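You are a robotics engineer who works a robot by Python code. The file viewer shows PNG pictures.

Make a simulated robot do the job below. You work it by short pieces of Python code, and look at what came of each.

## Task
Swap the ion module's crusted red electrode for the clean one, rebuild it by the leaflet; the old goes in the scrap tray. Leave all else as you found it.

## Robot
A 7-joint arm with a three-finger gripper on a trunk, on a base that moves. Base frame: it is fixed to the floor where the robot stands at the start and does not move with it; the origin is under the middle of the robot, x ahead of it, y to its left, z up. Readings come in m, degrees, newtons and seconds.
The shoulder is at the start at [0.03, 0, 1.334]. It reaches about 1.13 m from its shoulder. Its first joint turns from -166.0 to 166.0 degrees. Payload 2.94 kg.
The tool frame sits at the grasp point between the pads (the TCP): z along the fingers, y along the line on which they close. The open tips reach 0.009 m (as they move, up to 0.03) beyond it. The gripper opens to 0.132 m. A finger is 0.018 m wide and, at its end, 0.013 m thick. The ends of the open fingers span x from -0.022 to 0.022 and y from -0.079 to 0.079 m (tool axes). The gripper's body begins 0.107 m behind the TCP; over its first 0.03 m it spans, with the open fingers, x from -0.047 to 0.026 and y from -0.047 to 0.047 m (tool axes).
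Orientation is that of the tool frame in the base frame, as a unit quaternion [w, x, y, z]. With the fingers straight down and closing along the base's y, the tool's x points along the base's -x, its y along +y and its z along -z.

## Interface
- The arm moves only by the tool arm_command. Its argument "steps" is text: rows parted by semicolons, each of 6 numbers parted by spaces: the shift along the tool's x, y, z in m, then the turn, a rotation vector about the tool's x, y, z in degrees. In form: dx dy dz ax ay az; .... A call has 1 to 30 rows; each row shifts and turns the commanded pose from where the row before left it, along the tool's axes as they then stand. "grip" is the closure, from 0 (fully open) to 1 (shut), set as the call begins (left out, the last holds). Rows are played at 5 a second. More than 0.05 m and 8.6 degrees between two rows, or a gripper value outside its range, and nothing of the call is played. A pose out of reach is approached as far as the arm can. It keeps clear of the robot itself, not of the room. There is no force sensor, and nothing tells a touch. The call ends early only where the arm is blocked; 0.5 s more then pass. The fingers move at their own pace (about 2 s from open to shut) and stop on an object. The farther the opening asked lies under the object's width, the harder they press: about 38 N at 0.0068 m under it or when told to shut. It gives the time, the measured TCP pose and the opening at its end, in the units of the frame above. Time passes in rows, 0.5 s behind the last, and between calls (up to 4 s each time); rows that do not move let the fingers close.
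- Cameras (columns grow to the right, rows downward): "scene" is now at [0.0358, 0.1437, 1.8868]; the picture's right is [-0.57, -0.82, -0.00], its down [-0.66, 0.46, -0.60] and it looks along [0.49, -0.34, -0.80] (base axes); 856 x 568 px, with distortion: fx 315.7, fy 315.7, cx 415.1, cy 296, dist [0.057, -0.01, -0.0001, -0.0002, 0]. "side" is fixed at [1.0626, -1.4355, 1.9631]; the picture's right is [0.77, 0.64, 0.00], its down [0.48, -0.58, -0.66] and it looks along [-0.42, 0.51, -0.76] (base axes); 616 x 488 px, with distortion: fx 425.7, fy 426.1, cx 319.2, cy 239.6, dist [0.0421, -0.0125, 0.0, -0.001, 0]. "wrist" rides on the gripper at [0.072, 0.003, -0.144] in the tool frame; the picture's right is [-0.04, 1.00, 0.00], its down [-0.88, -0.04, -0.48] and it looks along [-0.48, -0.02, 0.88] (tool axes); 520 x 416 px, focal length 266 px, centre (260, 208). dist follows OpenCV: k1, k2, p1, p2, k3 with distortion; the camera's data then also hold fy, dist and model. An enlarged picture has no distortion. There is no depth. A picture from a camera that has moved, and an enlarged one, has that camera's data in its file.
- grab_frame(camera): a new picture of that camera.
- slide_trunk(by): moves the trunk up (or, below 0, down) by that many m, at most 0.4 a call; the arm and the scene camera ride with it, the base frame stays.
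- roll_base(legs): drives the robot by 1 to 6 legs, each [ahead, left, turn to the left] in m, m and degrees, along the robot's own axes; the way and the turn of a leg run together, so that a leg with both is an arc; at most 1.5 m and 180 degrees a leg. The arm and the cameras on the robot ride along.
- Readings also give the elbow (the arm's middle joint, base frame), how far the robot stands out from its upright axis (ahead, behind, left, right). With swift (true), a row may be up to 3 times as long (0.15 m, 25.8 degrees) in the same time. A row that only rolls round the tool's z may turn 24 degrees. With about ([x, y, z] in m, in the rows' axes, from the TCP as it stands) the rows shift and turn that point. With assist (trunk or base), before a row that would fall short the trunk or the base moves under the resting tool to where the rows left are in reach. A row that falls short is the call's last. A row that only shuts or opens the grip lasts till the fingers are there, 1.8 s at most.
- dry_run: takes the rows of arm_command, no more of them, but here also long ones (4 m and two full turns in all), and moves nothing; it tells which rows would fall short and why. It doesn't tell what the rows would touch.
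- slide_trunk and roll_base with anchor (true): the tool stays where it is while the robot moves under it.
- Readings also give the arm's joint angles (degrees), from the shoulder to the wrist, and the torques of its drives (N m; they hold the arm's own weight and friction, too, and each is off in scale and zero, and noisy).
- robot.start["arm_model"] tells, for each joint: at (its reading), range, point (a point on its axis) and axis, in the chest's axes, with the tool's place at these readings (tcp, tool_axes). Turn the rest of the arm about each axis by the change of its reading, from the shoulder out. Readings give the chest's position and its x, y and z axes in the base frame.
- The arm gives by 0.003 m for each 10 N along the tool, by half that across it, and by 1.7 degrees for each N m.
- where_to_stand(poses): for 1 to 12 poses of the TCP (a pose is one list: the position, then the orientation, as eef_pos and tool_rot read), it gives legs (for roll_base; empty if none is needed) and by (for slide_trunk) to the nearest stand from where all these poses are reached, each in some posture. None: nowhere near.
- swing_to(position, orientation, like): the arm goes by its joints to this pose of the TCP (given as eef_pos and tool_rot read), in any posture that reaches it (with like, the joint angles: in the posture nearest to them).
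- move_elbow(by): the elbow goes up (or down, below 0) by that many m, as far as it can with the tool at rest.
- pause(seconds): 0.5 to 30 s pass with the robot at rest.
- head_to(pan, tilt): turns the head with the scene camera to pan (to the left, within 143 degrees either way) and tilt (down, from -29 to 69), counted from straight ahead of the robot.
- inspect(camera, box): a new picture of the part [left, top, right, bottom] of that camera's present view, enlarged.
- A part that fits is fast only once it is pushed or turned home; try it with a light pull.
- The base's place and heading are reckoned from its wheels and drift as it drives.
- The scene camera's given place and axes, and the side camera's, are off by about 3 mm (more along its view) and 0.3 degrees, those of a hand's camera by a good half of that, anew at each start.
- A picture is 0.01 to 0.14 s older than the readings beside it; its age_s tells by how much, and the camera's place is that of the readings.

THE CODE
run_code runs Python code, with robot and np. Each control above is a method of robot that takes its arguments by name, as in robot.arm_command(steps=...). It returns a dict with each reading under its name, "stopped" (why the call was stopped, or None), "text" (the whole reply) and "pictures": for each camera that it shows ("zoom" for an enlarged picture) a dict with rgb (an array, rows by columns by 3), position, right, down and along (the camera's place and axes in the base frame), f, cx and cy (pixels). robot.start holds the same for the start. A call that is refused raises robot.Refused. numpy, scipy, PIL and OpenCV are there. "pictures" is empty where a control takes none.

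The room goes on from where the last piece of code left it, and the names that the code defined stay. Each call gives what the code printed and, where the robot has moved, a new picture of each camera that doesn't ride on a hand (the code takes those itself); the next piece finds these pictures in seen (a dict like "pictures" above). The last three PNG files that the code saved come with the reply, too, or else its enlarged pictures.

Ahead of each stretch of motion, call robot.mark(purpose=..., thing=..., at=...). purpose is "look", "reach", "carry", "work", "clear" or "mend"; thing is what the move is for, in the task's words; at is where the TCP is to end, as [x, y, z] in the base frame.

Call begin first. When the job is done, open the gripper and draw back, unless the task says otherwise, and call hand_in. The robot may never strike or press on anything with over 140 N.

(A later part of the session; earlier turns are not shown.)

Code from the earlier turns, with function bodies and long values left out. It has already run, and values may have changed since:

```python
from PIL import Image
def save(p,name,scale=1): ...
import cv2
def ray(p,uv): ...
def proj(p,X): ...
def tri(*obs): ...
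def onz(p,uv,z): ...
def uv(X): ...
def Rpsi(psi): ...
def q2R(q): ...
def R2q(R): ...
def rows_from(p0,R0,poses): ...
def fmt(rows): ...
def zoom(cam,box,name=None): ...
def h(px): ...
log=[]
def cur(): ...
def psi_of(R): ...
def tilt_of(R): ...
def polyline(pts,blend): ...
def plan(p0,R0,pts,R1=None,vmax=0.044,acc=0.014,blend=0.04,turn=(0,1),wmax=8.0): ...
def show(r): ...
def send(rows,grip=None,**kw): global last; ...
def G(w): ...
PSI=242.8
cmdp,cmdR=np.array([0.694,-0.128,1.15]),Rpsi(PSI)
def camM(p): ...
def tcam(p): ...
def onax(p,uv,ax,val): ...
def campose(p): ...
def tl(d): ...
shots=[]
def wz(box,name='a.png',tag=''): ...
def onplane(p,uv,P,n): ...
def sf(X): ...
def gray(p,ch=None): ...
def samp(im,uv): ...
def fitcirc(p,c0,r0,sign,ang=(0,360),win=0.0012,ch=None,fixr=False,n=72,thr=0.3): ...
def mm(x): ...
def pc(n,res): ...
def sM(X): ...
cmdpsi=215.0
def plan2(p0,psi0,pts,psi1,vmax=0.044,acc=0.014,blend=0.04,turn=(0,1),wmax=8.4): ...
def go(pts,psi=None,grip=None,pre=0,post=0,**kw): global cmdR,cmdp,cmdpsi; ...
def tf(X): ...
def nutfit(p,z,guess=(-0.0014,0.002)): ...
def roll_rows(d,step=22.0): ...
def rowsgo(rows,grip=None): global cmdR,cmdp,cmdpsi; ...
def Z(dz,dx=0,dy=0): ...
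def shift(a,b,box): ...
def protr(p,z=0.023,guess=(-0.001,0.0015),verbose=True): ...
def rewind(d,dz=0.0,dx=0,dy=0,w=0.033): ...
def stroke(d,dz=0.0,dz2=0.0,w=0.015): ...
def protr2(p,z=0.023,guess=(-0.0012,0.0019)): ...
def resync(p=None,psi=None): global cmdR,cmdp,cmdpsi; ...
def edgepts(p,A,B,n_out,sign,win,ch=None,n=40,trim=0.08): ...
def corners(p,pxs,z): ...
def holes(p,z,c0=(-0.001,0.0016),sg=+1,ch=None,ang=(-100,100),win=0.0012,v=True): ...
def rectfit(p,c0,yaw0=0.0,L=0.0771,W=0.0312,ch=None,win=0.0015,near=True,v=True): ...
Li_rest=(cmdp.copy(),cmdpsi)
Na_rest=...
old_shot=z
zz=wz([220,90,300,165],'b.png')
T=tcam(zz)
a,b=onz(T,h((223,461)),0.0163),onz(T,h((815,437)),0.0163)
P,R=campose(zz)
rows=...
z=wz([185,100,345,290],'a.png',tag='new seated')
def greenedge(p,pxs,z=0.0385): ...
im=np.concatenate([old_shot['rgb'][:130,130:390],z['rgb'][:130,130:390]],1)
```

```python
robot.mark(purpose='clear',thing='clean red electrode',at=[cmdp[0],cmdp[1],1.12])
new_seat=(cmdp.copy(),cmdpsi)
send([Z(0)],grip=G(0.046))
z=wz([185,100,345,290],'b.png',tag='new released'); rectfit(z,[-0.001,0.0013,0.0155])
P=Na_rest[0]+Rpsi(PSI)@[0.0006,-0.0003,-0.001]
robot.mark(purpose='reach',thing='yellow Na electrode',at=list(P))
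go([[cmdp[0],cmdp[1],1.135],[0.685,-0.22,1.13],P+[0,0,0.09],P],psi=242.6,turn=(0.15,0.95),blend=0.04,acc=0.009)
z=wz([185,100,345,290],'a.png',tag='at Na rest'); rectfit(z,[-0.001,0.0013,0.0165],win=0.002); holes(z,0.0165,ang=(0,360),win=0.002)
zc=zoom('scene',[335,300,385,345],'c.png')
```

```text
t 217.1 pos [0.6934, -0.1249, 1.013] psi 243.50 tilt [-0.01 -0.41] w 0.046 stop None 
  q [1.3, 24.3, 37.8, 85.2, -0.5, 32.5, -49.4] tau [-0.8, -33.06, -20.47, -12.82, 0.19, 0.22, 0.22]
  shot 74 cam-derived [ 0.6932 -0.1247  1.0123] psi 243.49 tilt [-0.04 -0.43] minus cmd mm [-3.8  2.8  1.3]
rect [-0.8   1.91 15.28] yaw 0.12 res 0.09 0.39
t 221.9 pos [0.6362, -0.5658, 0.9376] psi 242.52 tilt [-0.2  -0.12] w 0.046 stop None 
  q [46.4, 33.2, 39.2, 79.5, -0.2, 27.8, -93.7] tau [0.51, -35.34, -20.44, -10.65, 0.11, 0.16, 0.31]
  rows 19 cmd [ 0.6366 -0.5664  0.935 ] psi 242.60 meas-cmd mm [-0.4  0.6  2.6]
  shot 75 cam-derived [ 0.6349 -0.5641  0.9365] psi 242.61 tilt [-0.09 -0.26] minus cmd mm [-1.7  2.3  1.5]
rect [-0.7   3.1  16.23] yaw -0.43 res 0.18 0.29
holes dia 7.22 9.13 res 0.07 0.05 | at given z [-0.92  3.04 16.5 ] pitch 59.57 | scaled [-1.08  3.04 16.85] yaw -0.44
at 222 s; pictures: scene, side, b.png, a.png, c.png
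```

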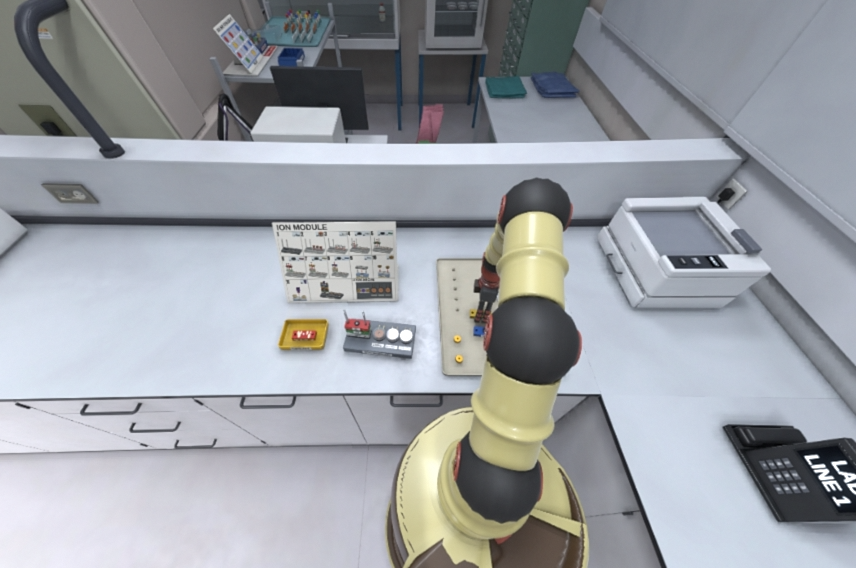

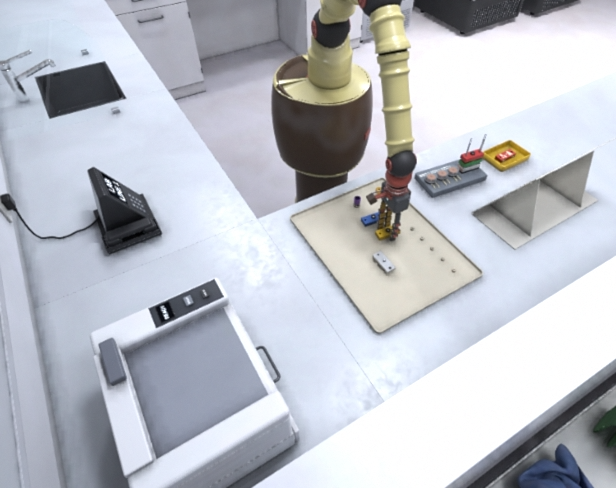

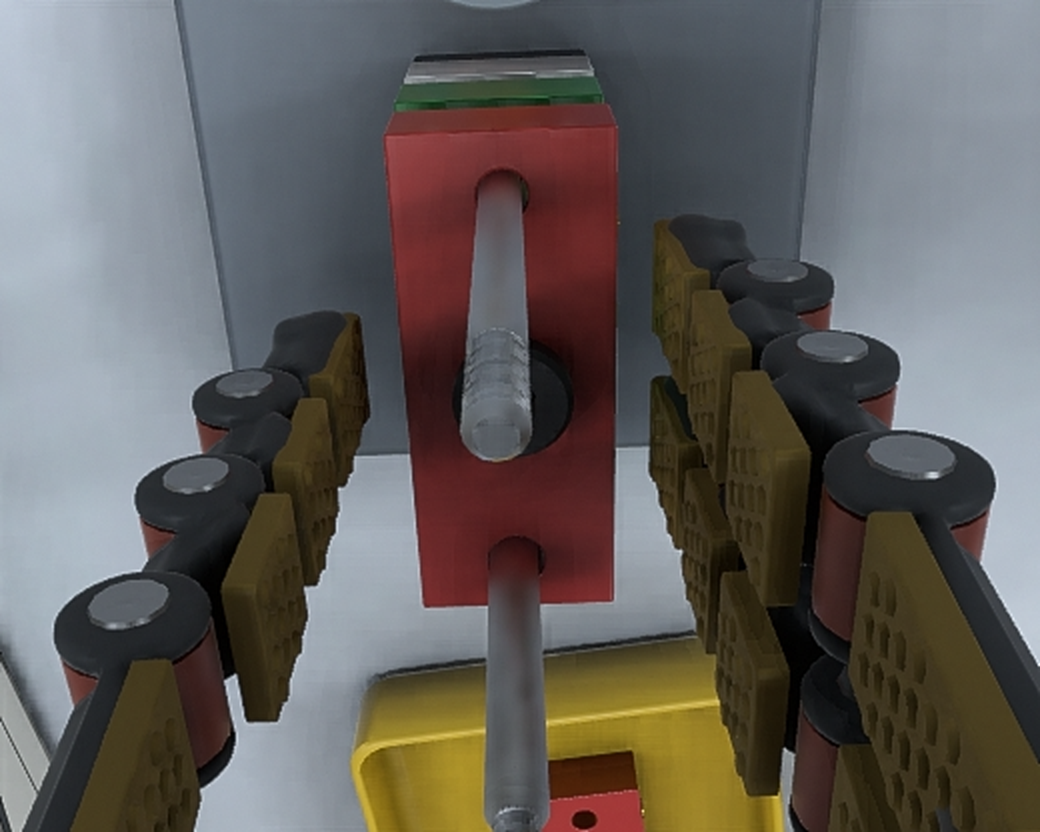

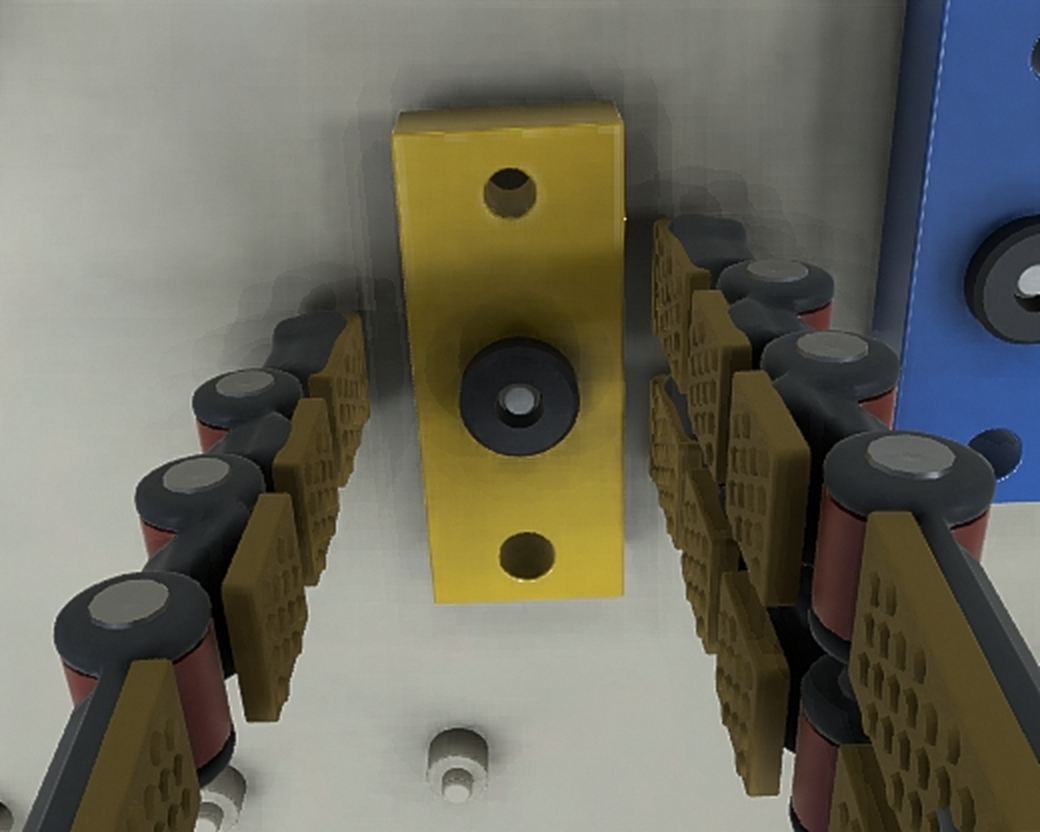

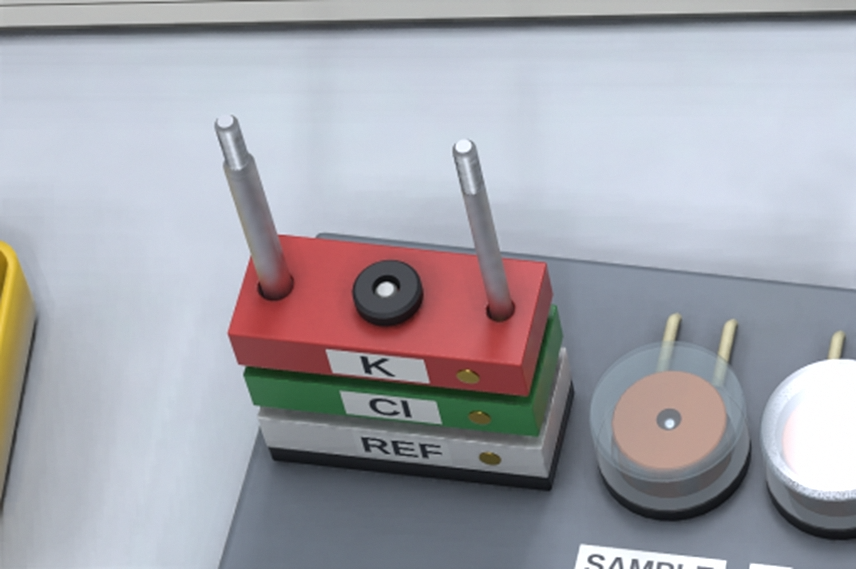

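```python
rowsgo([np.array([0.0003,0.0016,0,0,0,-0.3]),Z(0),Z(0),Z(0)],grip=1.0)
z=wz([185,100,345,290],None,tag='Na closed 2'); holes(z,0.0165,ang=(0,360)); rectfit(z,[-0.001,0.0013,0.0165])
SC=np.array([0.6970,-0.1278,0])
robot.mark(purpose='carry',thing='yellow Na electrode',at=list(SC+[0,0,1.0345]))
go([tl([0,0,-0.06]),[0.682,-0.24,1.125],SC+[0,0,1.128],SC+[0,0,1.1075]],psi=243.05,turn=(0.05,0.97),blend=0.05,acc=0.007)
z=wz([185,60,345,290],'a.png',tag='Na above rods'); holes(z,0.0165,ang=(0,360)); rectfit(z,[-0.001,0.0013,0.0165])
zz=wz([220,90,300,165],'b.png')
def lineup(p,ztop,zheld=0.0165,ch=None,ch2=None):
    T=tcam(p)
    a=fitcirc(T,[0.0285,0.0013,zheld],0.0038,+1,win=0.001,ch=ch2); pc('held hole',a)
    b=fitcirc(T,[0.028,0.0013,ztop],0.0039,+1,ang=(-100,100),win=0.002,ch=ch); pc('lower hole',b)
    P,R=campose(p); vt=(R.T@[0,0,-1])[:2]; print('vertical in tool',np.degrees(vt))
    tip=b[0][:2]-vt*(ztop-0.034); print('rod at the tip',mm(tip),'offset',mm(tip-a[0][:2]))
lineup(zz,1.1075-0.9962,ch=(1,0,0))
```

```text
t 223.1 pos [0.6335, -0.5639, 0.9369] psi 242.93 tilt [-0.04 -0.16] w 0.0319 stop None 
  q [46.4, 33.0, 39.3, 79.8, -0.2, 27.6, -94.2] tau [-0.33, -35.42, -20.84, -11.39, 0.26, 0.26, 0.05]
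  rows 4 cmd [ 0.635  -0.5659  0.935 ] psi 242.90 meas-cmd mm [-1.5  2.   1.9] dpsi 0.03
  shot 76 cam-derived [ 0.6322 -0.5631  0.936 ] psi 242.95 tilt [-0.09 -0.13] minus cmd mm [-2.8  2.8  1. ]
holes dia 7.23 9.14 res 0.06 0.05 | at given z [-0.89  1.29 16.5 ] pitch 59.51 | scaled [-1.12  1.28 17.01] yaw -0.02
rect [-0.86  1.41 16.65] yaw 0.01 res 0.18 0.3
t 227.9 pos [0.6923, -0.1271, 1.1083] psi 242.93 tilt [ 0.02 -0.26] w 0.0 stop None 
  q [1.4, 16.5, 33.9, 88.3, -0.3, 41.1, -49.1] tau [-0.5, -31.57, -21.64, -14.72, 0.06, 0.13, 0.17]
  rows 18 cmd [ 0.697  -0.1278  1.1075] psi 243.05 meas-cmd mm [-4.7  0.7  0.8]
  shot 77 cam-derived [ 0.6934 -0.1241  1.1072] psi 242.97 tilt [ 0.05 -0.35] minus cmd mm [-3.6  3.7 -0.3]
holes dia 7.9 9.86 res 0.17 0.17 | at given z [-1.84  1.8  16.5 ] pitch 58.18 | scaled [-3.77  1.77 20.7 ] yaw -1.64
rect [-2.1   1.8  18.42] yaw 0.40 res 0.26 0.5
  shot 78 cam-derived [ 0.6934 -0.1241  1.1072] psi 242.97 tilt [ 0.05 -0.35] minus cmd mm [-3.6  3.7 -0.3]
held hole c [27.4   1.83 16.5 ] dia 8.4 res 0.1
lower hole c [ 28.15   1.13 111.3 ] dia 7.7 res 0.04
vertical in tool [-0.2946  0.2034]
rod at the tip [28.55  0.86] offset [ 1.15 -0.97]
at 228 s; pictures: scene, side, a.png, b.png
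```

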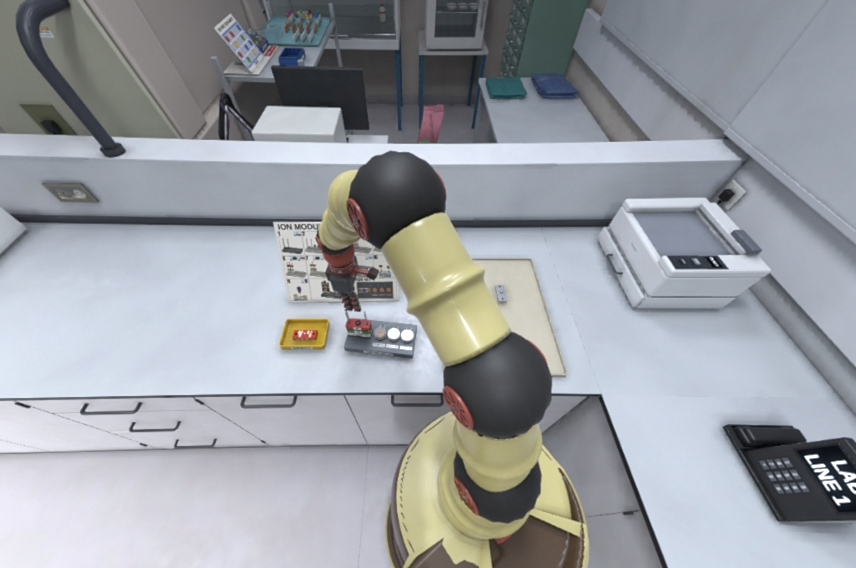

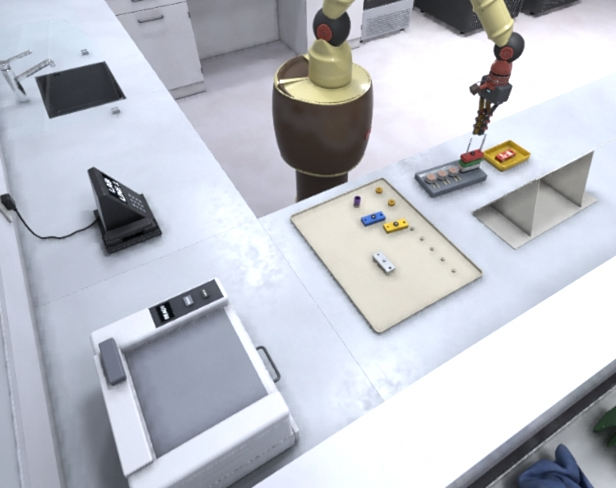

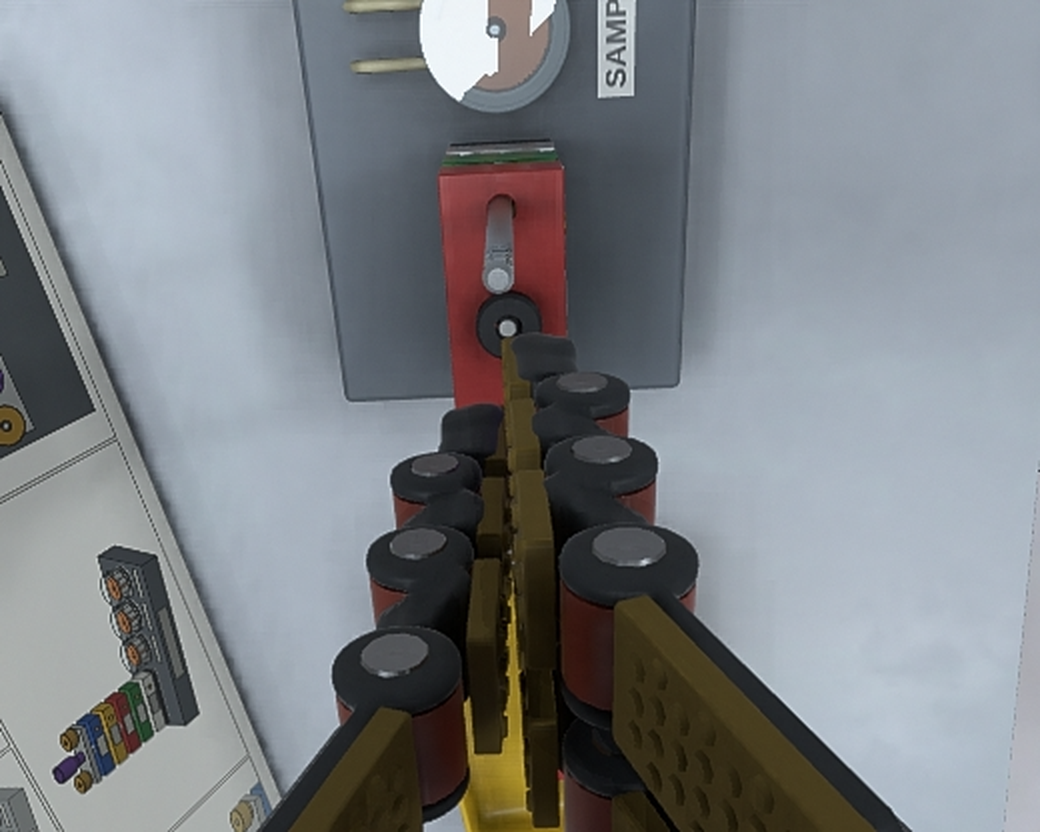

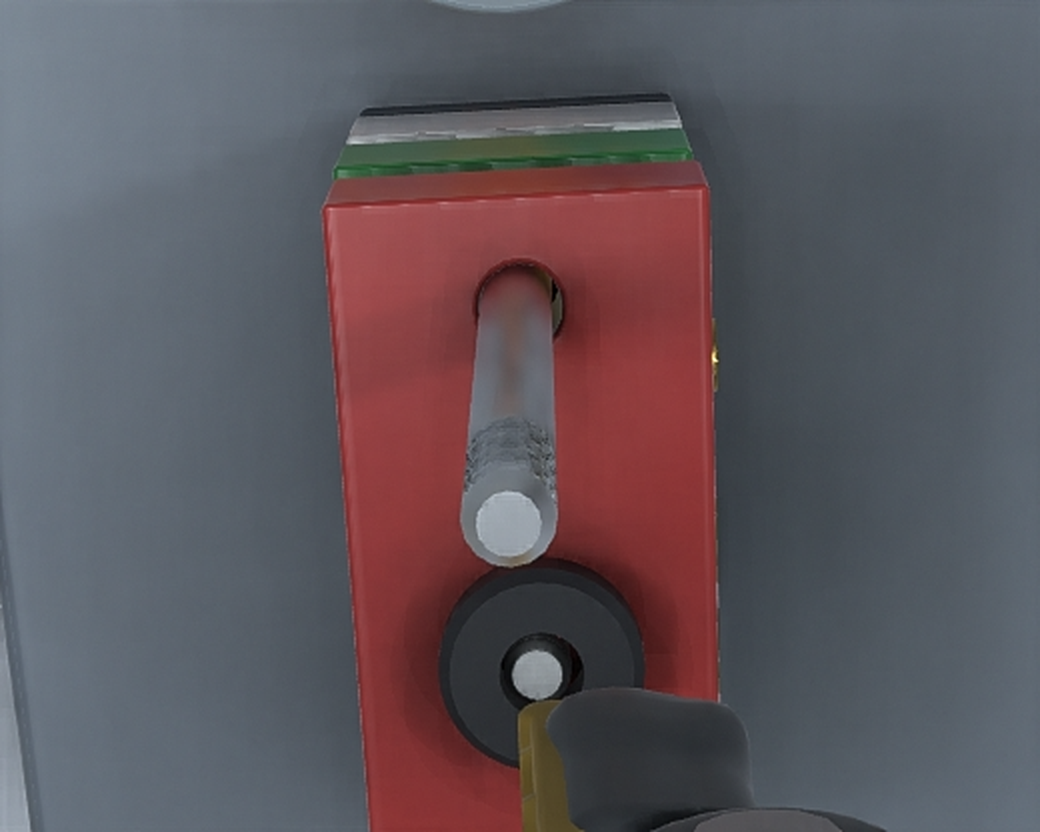

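```python
def canon(p,box=(185,150,345,280),s=4):
    x0,y0,x1,y1=box; U,V=np.meshgrid(np.arange(x0*s,x1*s)/s,np.arange(y0*s,y1*s)/s)
    X=(U-260)/265.8*p['f']+p['cx']-0.5; Y=(V-208)/265.8*p['f']+p['cy']-0.5
    return cv2.remap(p['rgb'],X.astype(np.float32),Y.astype(np.float32),cv2.INTER_CUBIC)
ref=canon(shots[42][1]); gref=cv2.cvtColor(ref,cv2.COLOR_RGB2GRAY).astype(np.float32)
def feat(im):
    g=cv2.GaussianBlur(cv2.cvtColor(im,cv2.COLOR_RGB2GRAY).astype(np.float32),(0,0),1.2)
    return np.hypot(cv2.Sobel(g,-1,1,0),cv2.Sobel(g,-1,0,1))**0.5
# knuckle patches (canonical px)
def loc(im,c,r=34,S=12):
    F=feat(im); Fr=feat(ref); x,y=c
    t=Fr[y-r:y+r,x-r:x+r]; m=cv2.matchTemplate(F[y-r-S:y+r+S,x-r-S:x+r+S],t,cv2.TM_CCOEFF_NORMED)
    j,i=np.unravel_index(m.argmax(),m.shape)
    if 0<i<2*S and 0<j<2*S:
        return i-S+0.5*(m[j,i-1]-m[j,i+1])/(m[j,i-1]-2*m[j,i]+m[j,i+1]), j-S+0.5*(m[j-1,i]-m[j+1,i])/(m[j-1,i]-2*m[j,i]+m[j+1,i])
    return np.nan,np.nan
def d2c(p,px):
    U=(px[0]/2-p['cx'])/p['f']*265.8+260; V=(px[1]/2-p['cy'])/p['f']*265.8+208; return int((U-185)*4),int((V-150)*4)
K=[d2c(shots[42][1],q) for q in [(300,390),(262,480),(718,285),(764,360),(828,470)]]; print(K)
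for i,(tag,p,cp,cR,rd) in enumerate(shots):
    if 0.030<rd['width']<0.034 and p['f']<800 and abs(p['f']-0)>0 and i>30:
        im=canon(p); print(i,'%-22s'%tag,rd['width'],np.round([loc(im,k)[0] for k in K],1))
zs=zoom('side',[360,200,425,250],'b.png')
save(shots[76][1],'a.png',2)
```

```text
[(118, 156), (84, 238), (500, 60), (542, 128), (601, 229)]
Traceback (most recent call last):
  File "code71", line 23, in <module>
    im=canon(p); print(i,'%-22s'%tag,rd['width'],np.round([loc(im,k)[0] for k in K],1))
                                                           ~~~^^^^^^
  File "code71", line 16, in loc
    return i-S+0.5*(m[j,i-1]-m[j,i+1])/(m[j,i-1]-2*m[j,i]+m[j,i+1]), j-S+0.5*(m[j-1,i]-m[j+1,i])/(m[j-1,i]-2*m[j,i]+m[j+1,i])
                             ~^^^^^^^
IndexError: index 18 is out of bounds for axis 1 with size 18
at 228 s; pictures: none, as the robot has not moved
```

```python
K=K[:4]
for i,(tag,p,cp,cR,rd) in enumerate(shots):
    if 0.030<rd['width']<0.034 and p['f']<800 and i>30:
        im=canon(p); print(i,'%-22s'%tag,rd['width'],np.round([loc(im,k)[0] for k in K],1),np.round([loc(im,k)[1] for k in K],1))
zs=zoom('side',[360,200,425,250],'b.png')
save(shots[76][1],'a.png',2)
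for r in log[-6:]: print(r['text'][:400].replace('\n',' | '))
```

```text
32 plate closed           0.0319 [-2.9 -3.2  3.1  3.9] [ 0.2 -0.1 -0.1 -0.2]
33 plate lifted           0.0319 [-1.1 -1.2  1.5  1.8] [0.1 0.  0.1 0. ]
34 plate above bars       0.0319 [-1.5 -1.7  1.9  2.1] [ 0.1  0.  -0.1 -0.1]
36                        0.0319 [-1.6 -1.7  1.9  2. ] [ 0.1  0.  -0.1 -0.1]
38                        0.0319 [-1.4 -1.8  1.9  2.2] [-0.1  0.  -0.1 -0.1]
42 Li closed              0.0322 [-0.  0. -0.  0.] [-0. -0. -0. -0.]
43 Li lifted              0.0322 [0.1 0.1 0.1 0.2] [ 0.1 -0.  -0.1 -0. ]
44 Li on mat              0.0322 [-0.1 -0.1 -0.1 -0. ] [-0.  -0.1  0.1 -0.1]
47 Na closed              0.0318 [-1.4 -2.2  1.9  2.5] [-0.1 -0.1 -0.1 -0.2]
48 Na lifted              0.0318 [ 0.2  0.1 -0.   0.2] [ 0.1 -0.  -0.  -0. ]
49 Na on mat              0.0318 [-0.2 -0.2  0.1  0.3] [ 0.  -0.1  0.1 -0. ]
62 old closed             0.032 [-0.1 -0.1 -0.  -0.1] [ 0. -0.  0. -0.]
63 old lifted             0.032 [0.1 0.2 0.1 0. ] [0.2 0.1 0.  0.1]
64 old in tray            0.032 [-0.1  0.1  0.  -0. ] [-0.  -0.1  0.3  0.1]
65                        0.032 [-0.  -0.   0.1  0.2] [ 0.  -0.   0.1  0.1]
68 new closed             0.0318 [-0.5 -0.3  0.3  0.4] [-0.  -0.1 -0.  -0.1]
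69 new above rods         0.0318 [-0.2  0.   0.1  0. ] [0.1 0.  0.1 0. ]
72 new threaded           0.0318 [-0.2  0.1 -0.   0. ] [0.2 0.  0.1 0.1]
73 new seated             0.0318 [-0.1 -0.1  0.  -0.1] [ 0. -0.  0. -0.]
76 Na closed 2            0.0319 [-0.4 -0.3  0.   0.3] [-0.  -0.1  0.1 -0. ]
t: 214.2 | eef_pos: [0.6942, -0.1262, 1.0763] | tool_rot: [-0.001, -0.526, 0.85, -0.002] | width: 0.0318 | joint angles: [1.5, 18.9, 35.3, 87.4, -0.3, 38.1, -49.7] | joint torques: [0.33, -31.62, -21.43, -14.0, 0.08, 0.09, 0.14] | elbow: [0.4068, -0.1977, 1.6457] | joints allow a turn about the tool's z of: [220.0, -120.0] | trunk travel left (down, up): [-0.398, 0.142] | robot x, y, heading: [0.1096, -0.2711, 15.2
t: 216.3 | eef_pos: [0.6941, -0.1252, 1.0131] | tool_rot: [-0.001, -0.526, 0.85, -0.003] | width: 0.0318 | joint angles: [1.3, 24.2, 37.7, 85.2, -0.4, 32.5, -49.5] | joint torques: [-1.91, -32.49, -19.52, -12.5, 0.2, 0.13, 0.18] | elbow: [0.4361, -0.1867, 1.6115] | joints allow a turn about the tool's z of: [220.0, -120.0] | trunk travel left (down, up): [-0.398, 0.142] | robot x, y, heading: [0.1096, -0.2711, 15.2
t: 217.1 | eef_pos: [0.6934, -0.1249, 1.013] | tool_rot: [-0.002, -0.526, 0.85, -0.003] | width: 0.046 | joint angles: [1.3, 24.3, 37.8, 85.2, -0.5, 32.5, -49.4] | joint torques: [-0.8, -33.06, -20.47, -12.82, 0.19, 0.22, 0.22] | elbow: [0.4365, -0.1894, 1.6088] | joints allow a turn about the tool's z of: [220.0, -120.0] | trunk travel left (down, up): [-0.398, 0.142] | robot x, y, heading: [0.1096, -0.2711, 15.2]
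t: 221.9 | eef_pos: [0.6362, -0.5658, 0.9376] | tool_rot: [-0.002, -0.519, 0.855, 0.0] | width: 0.046 | joint angles: [46.4, 33.2, 39.2, 79.5, -0.2, 27.8, -93.7] | joint torques: [0.51, -35.34, -20.44, -10.65, 0.11, 0.16, 0.31] | elbow: [0.4326, -0.4423, 1.5522] | joints allow a turn about the tool's z of: [260.0, -70.0] | trunk travel left (down, up): [-0.398, 0.142] | robot x, y, heading: [0.1096, -0.2711, 15.2] | 
t: 223.1 | eef_pos: [0.6335, -0.5639, 0.9369] | tool_rot: [-0.001, -0.522, 0.853, -0.001] | width: 0.0319 | joint angles: [46.4, 33.0, 39.3, 79.8, -0.2, 27.6, -94.2] | joint torques: [-0.33, -35.42, -20.84, -11.39, 0.26, 0.26, 0.05] | elbow: [0.4317, -0.4406, 1.5531] | joints allow a turn about the tool's z of: [260.0, -70.0] | trunk travel left (down, up): [-0.398, 0.142] | robot x, y, heading: [0.1096, -0.2711, 1
t: 227.9 | eef_pos: [0.6923, -0.1271, 1.1083] | tool_rot: [-0.001, -0.522, 0.853, -0.002] | width: 0.0 | joint angles: [1.4, 16.5, 33.9, 88.3, -0.3, 41.1, -49.1] | joint torques: [-0.5, -31.57, -21.64, -14.72, 0.06, 0.13, 0.17] | elbow: [0.3894, -0.1993, 1.6622] | joints allow a turn about the tool's z of: [220.0, -120.0] | trunk travel left (down, up): [-0.398, 0.142] | robot x, y, heading: [0.1096, -0.2711, 15.2]
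at 228 s; pictures: b.png, a.png
```

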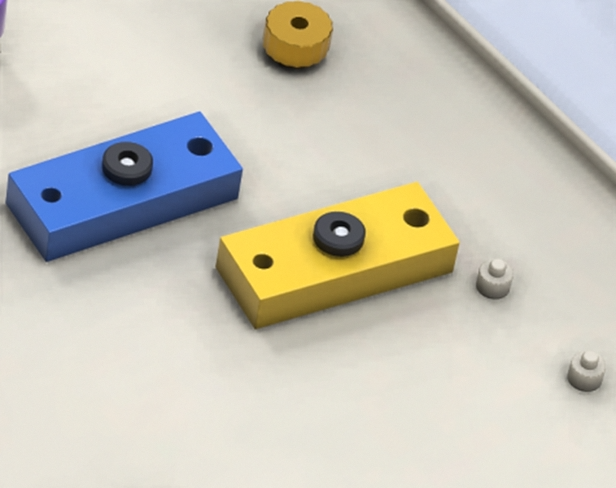

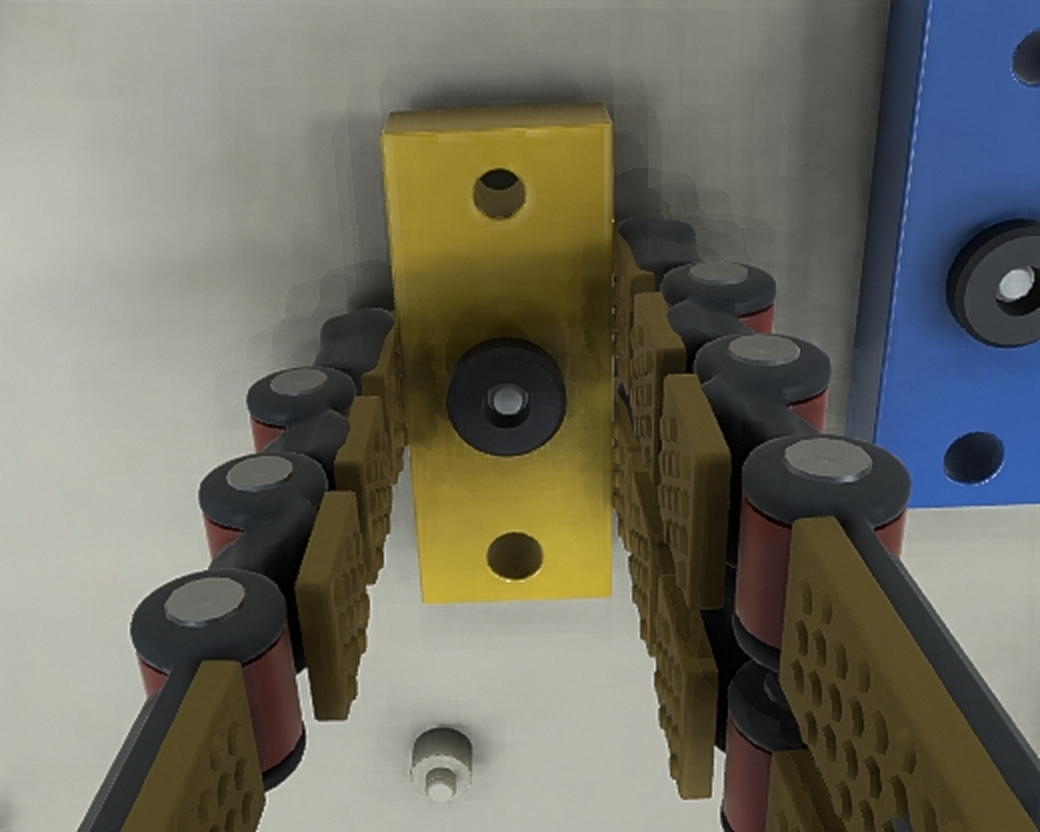

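```python
Ls,Lb,Ns,Nb=[onz(zs,q,0.9195) for q in [(50,195),(199.5,146),(262,261),(416,217)]]
yl=np.degrees(np.arctan2(*(Ls-Lb)[[1,0]]))%360; yn=np.degrees(np.arctan2(*(Ns-Nb)[[1,0]]))%360
d=(Ns+Nb-Ls-Lb)/2; print(yl,yn,np.linalg.norm(Ls-Lb),np.linalg.norm(Ns-Nb),d,Rpsi(PSI).T@d)
Li_c=Li_rest[0]+Rpsi(PSI)@[-0.0002,-0.0004,0]
P=Li_c+d; P[2]=0.9352; psiN=242.9+(yn-yl); print(P,psiN)
robot.mark(purpose='mend',thing='yellow Na electrode',at=list(P))
go([[0.690,-0.17,1.125],P+[0,0,0.09],P],psi=psiN,grip=G(0.05),turn=(0.0,0.95),blend=0.05,acc=0.009)
z=wz([170,90,360,300],'a.png',tag='at Na again'); rectfit(z,[-0.001,0.0013,0.0165],win=0.003); holes(z,0.0165,ang=(0,360),win=0.0025)
```

```text
243.1666995924093 239.97350505620966 0.060583895972772285 0.06056381087806236 [0.0774 0.0204 0.    ] [-0.0535 -0.0595  0.    ]
[ 0.6414 -0.5266  0.9352] 239.70680546380038
t 232.1 pos [0.6395, -0.5243, 0.937] psi 239.90 tilt [ 0.16 -0.04] w 0.0497 stop None 
  q [42.7, 31.2, 40.4, 82.1, 0.1, 26.0, -87.7] tau [-0.71, -34.51, -20.55, -10.52, 0.18, 0.31, 0.22]
  rows 16 cmd [ 0.6414 -0.5266  0.9352] psi 239.71 meas-cmd mm [-1.9  2.3  1.8]
  shot 79 cam-derived [ 0.6389 -0.5232  0.9369] psi 239.86 tilt [ 0.09 -0.14] minus cmd mm [-2.5  3.4  1.7]
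rect [ 0.46  1.52 17.37] yaw -0.09 res 0.15 0.33
holes dia 7.27 9.14 res 0.07 0.07 | at given z [ 0.72  1.33 16.5 ] pitch 59.11 | scaled [ 0.01  1.32 18.1 ] yaw 0.0
at 232 s; pictures: scene, side, a.png
```

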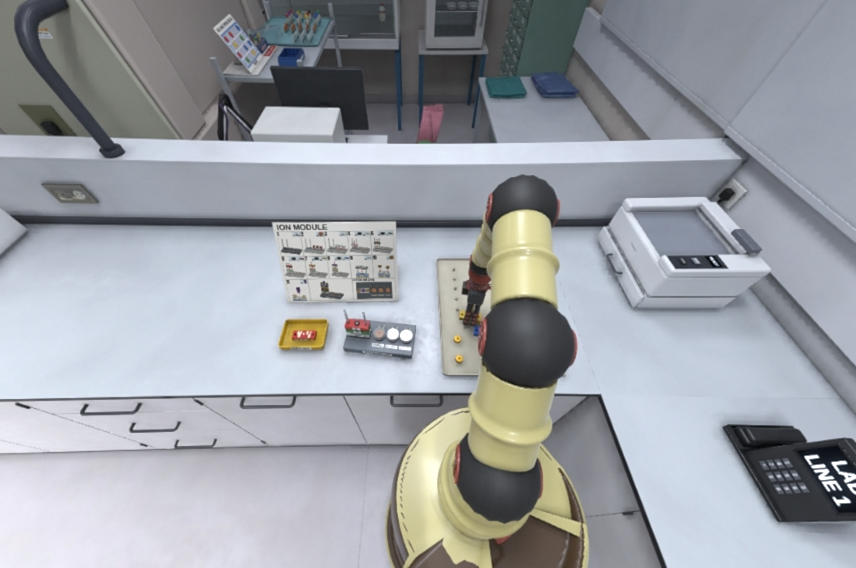

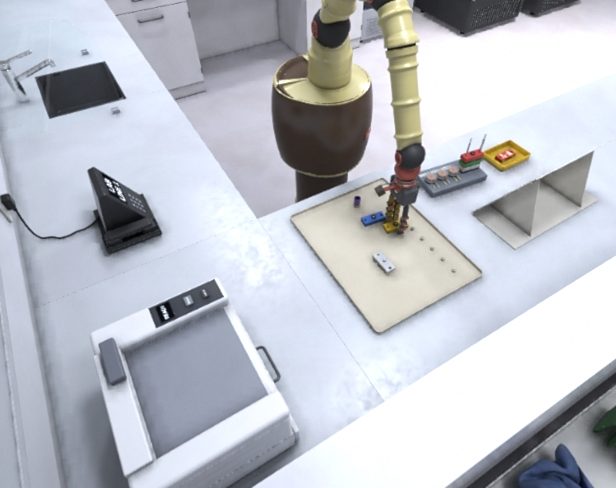

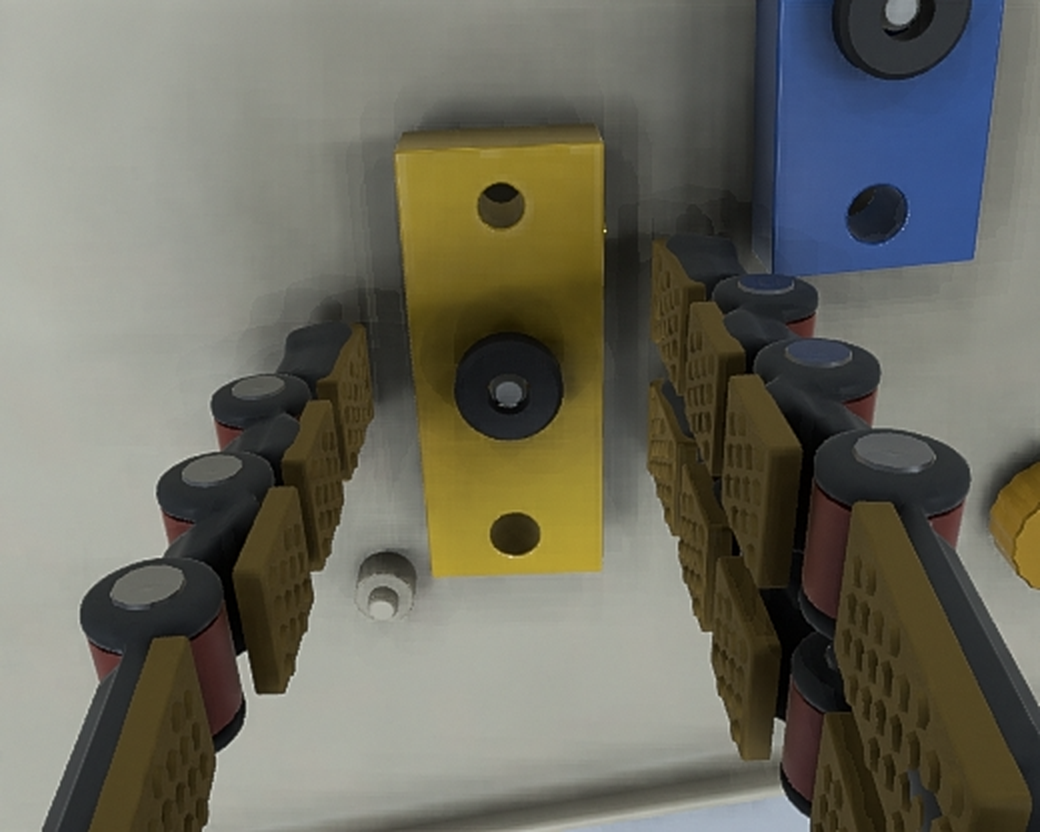

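```python
rowsgo([Z(0.001,0.0014,0.0),Z(0),Z(0),Z(0),Z(0),Z(0)],grip=1.0)
z0_=wz([185,100,345,290],'b.png',tag='Na closed 3'); holes(z0_,0.0165,ang=(0,360)); rectfit(z0_,[-0.001,0.0013,0.0165])
go([tl([0,0,-0.02])],acc=0.004,vmax=0.01)
z=wz([185,100,345,290],'a.png',tag='Na lift test'); holes(z,0.0165,ang=(0,360)); rectfit(z,[-0.001,0.0013,0.0165])
print(shift(z0_,z,(205,75,295,125)),shift(z0_,z,(220,250,295,295)))
```

```text
t 233.4 pos [0.6396, -0.5261, 0.9364] psi 239.75 tilt [-0.06  0.1 ] w 0.0319 stop None 
  q [42.9, 31.4, 40.3, 81.9, 0.1, 26.3, -87.8] tau [-0.02, -34.04, -20.17, -10.49, 0.06, 0.09, 0.07]
  rows 6 cmd [ 0.6407 -0.5278  0.9342] psi 239.71 meas-cmd mm [-1.1  1.7  2.2] dpsi 0.04
  shot 80 cam-derived [ 0.6397 -0.5254  0.9356] psi 239.89 tilt [-0.12 -0.09] minus cmd mm [-1.   2.4  1.4]
holes dia 7.3 9.12 res 0.06 0.06 | at given z [-1.16  1.29 16.5 ] pitch 59.29 | scaled [-1.66  1.27 17.61] yaw -0.07
rect [-1.28  1.4  16.97] yaw -0.11 res 0.12 0.27
t 234.7 pos [0.6382, -0.5248, 0.9556] psi 239.75 tilt [-0.06  0.1 ] w 0.0319 stop None 
  q [42.9, 29.3, 39.8, 83.1, 0.1, 27.6, -87.8] tau [1.55, -33.37, -21.16, -12.25, 0.23, 0.37, 0.11]
  rows 4 cmd [ 0.6407 -0.5278  0.9542] psi 239.71 meas-cmd mm [-2.5  3.   1.4]
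  shot 81 cam-derived [ 0.6388 -0.5235  0.9554] psi 239.82 tilt [-0.09 -0.11] minus cmd mm [-1.9  4.3  1.2]
holes dia 7.38 9.11 res 0.08 0.06 | at given z [-1.15  1.28 16.5 ] pitch 59.31 | scaled [-1.63  1.27 17.55] yaw -0.07
rect [-1.56  1.43 17.34] yaw -0.08 res 0.09 0.26
[-0.09 -0.09] [0.48 0.54]
at 235 s; pictures: scene, side, b.png, a.png
```

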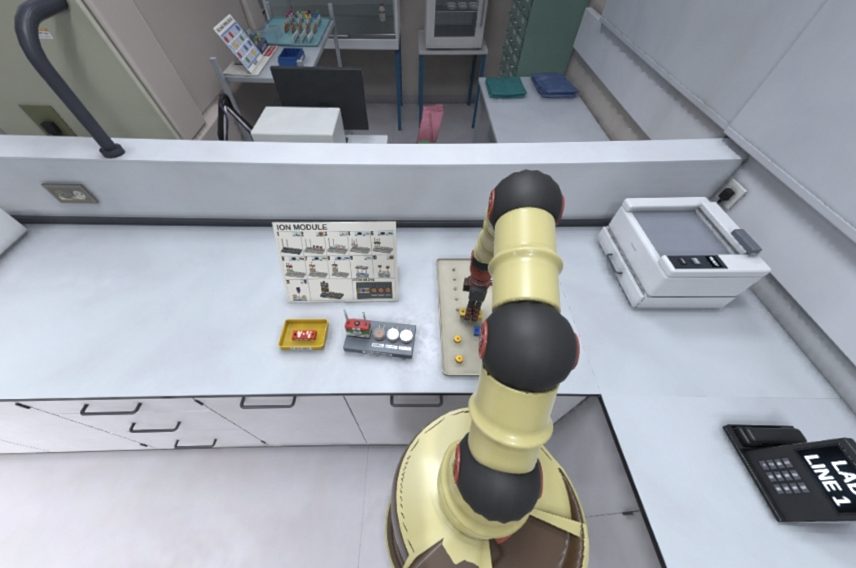

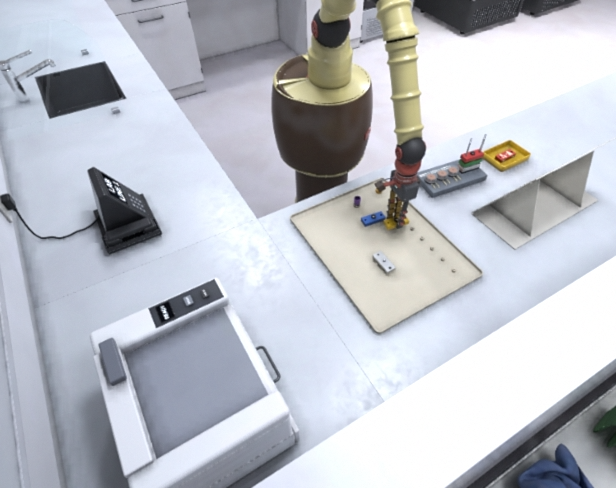

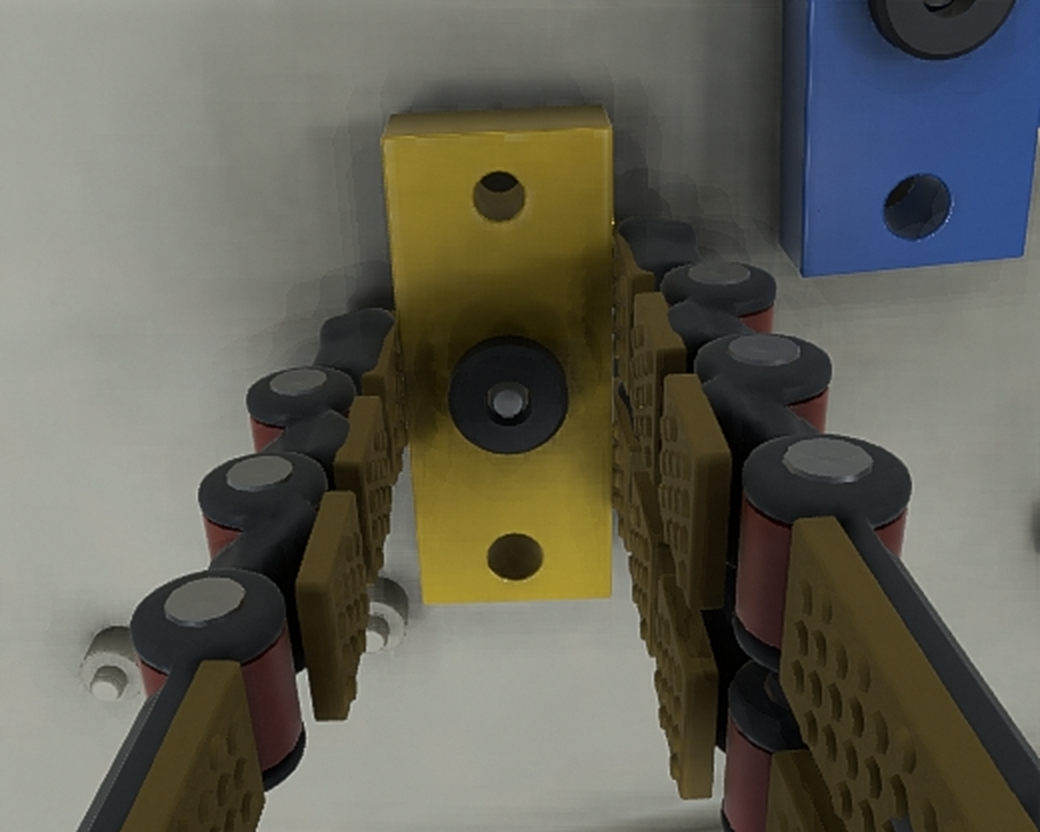

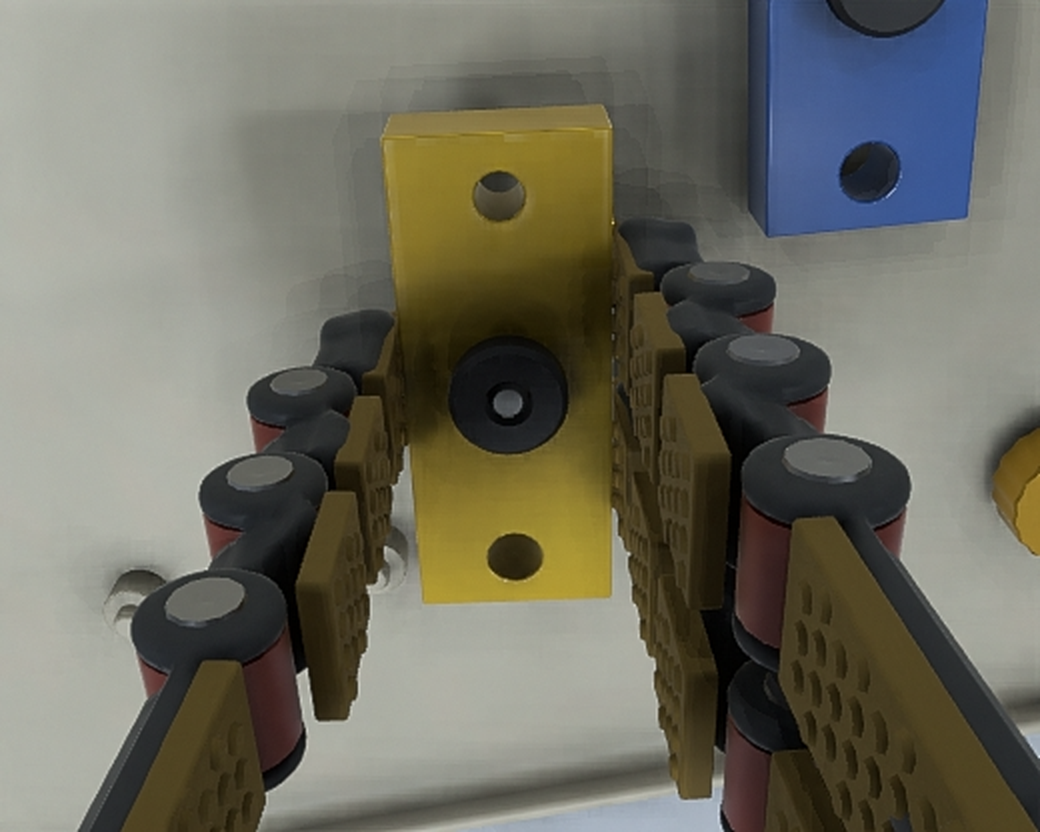

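```python
print('rod tip, empty-hand picture',mm(onz(tcam(shots[78][1]),h((509,523)),0.0357)))
SC=np.array([0.6971,-0.128,0])
robot.mark(purpose='carry',thing='yellow Na electrode',at=list(SC+[0,0,1.0345]))
go([tl([0,0,-0.035]),[0.682,-0.25,1.125],SC+[0,0,1.128],SC+[0,0,1.108]],psi=243.05,turn=(0.02,0.97),blend=0.05,acc=0.005,vmax=0.034)
z=wz([185,60,345,290],'a.png',tag='Na above rods'); holes(z,0.017,ang=(0,360)); rectfit(z,[-0.001,0.0013,0.017])
zz=wz([220,90,300,165],'b.png')
lineup(zz,1.108-0.9962,0.017,ch=(1,0,0))
```

```text
rod tip, empty-hand picture [28.65  0.48 35.7 ]
t 239.7 pos [0.6939, -0.1272, 1.1078] psi 243.18 tilt [ 0.28 -0.23] w 0.0319 stop None 
  q [1.5, 16.4, 33.8, 88.5, -0.3, 40.9, -49.4] tau [0.28, -31.25, -21.36, -15.49, 0.12, 0.17, 0.27]
  rows 20 cmd [ 0.6971 -0.128   1.108 ] psi 243.05 meas-cmd mm [-3.2  0.8 -0.2]
  shot 82 cam-derived [ 0.692  -0.1266  1.1081] psi 243.20 tilt [ 0.23 -0.32] minus cmd mm [-5.1  1.4  0.1]
holes dia 7.26 9.13 res 0.07 0.06 | at given z [-1.34  1.25 17.  ] pitch 59.56 | scaled [-1.51  1.25 17.37] yaw -0.01
rect [-1.11  1.4  16.55] yaw 0.00 res 0.11 0.28
  shot 83 cam-derived [ 0.692  -0.1266  1.1081] psi 243.20 tilt [ 0.23 -0.32] minus cmd mm [-5.1  1.4  0.1]
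held hole c [28.45  1.3  17.  ] dia 7.39 res 0.1
lower hole c [ 26.93   2.25 111.8 ] dia 7.74 res 0.05
vertical in tool [-0.18   0.346]
rod at the tip [27.17  1.78] offset [-1.27  0.47]
at 240 s; pictures: scene, side, a.png, b.png
```

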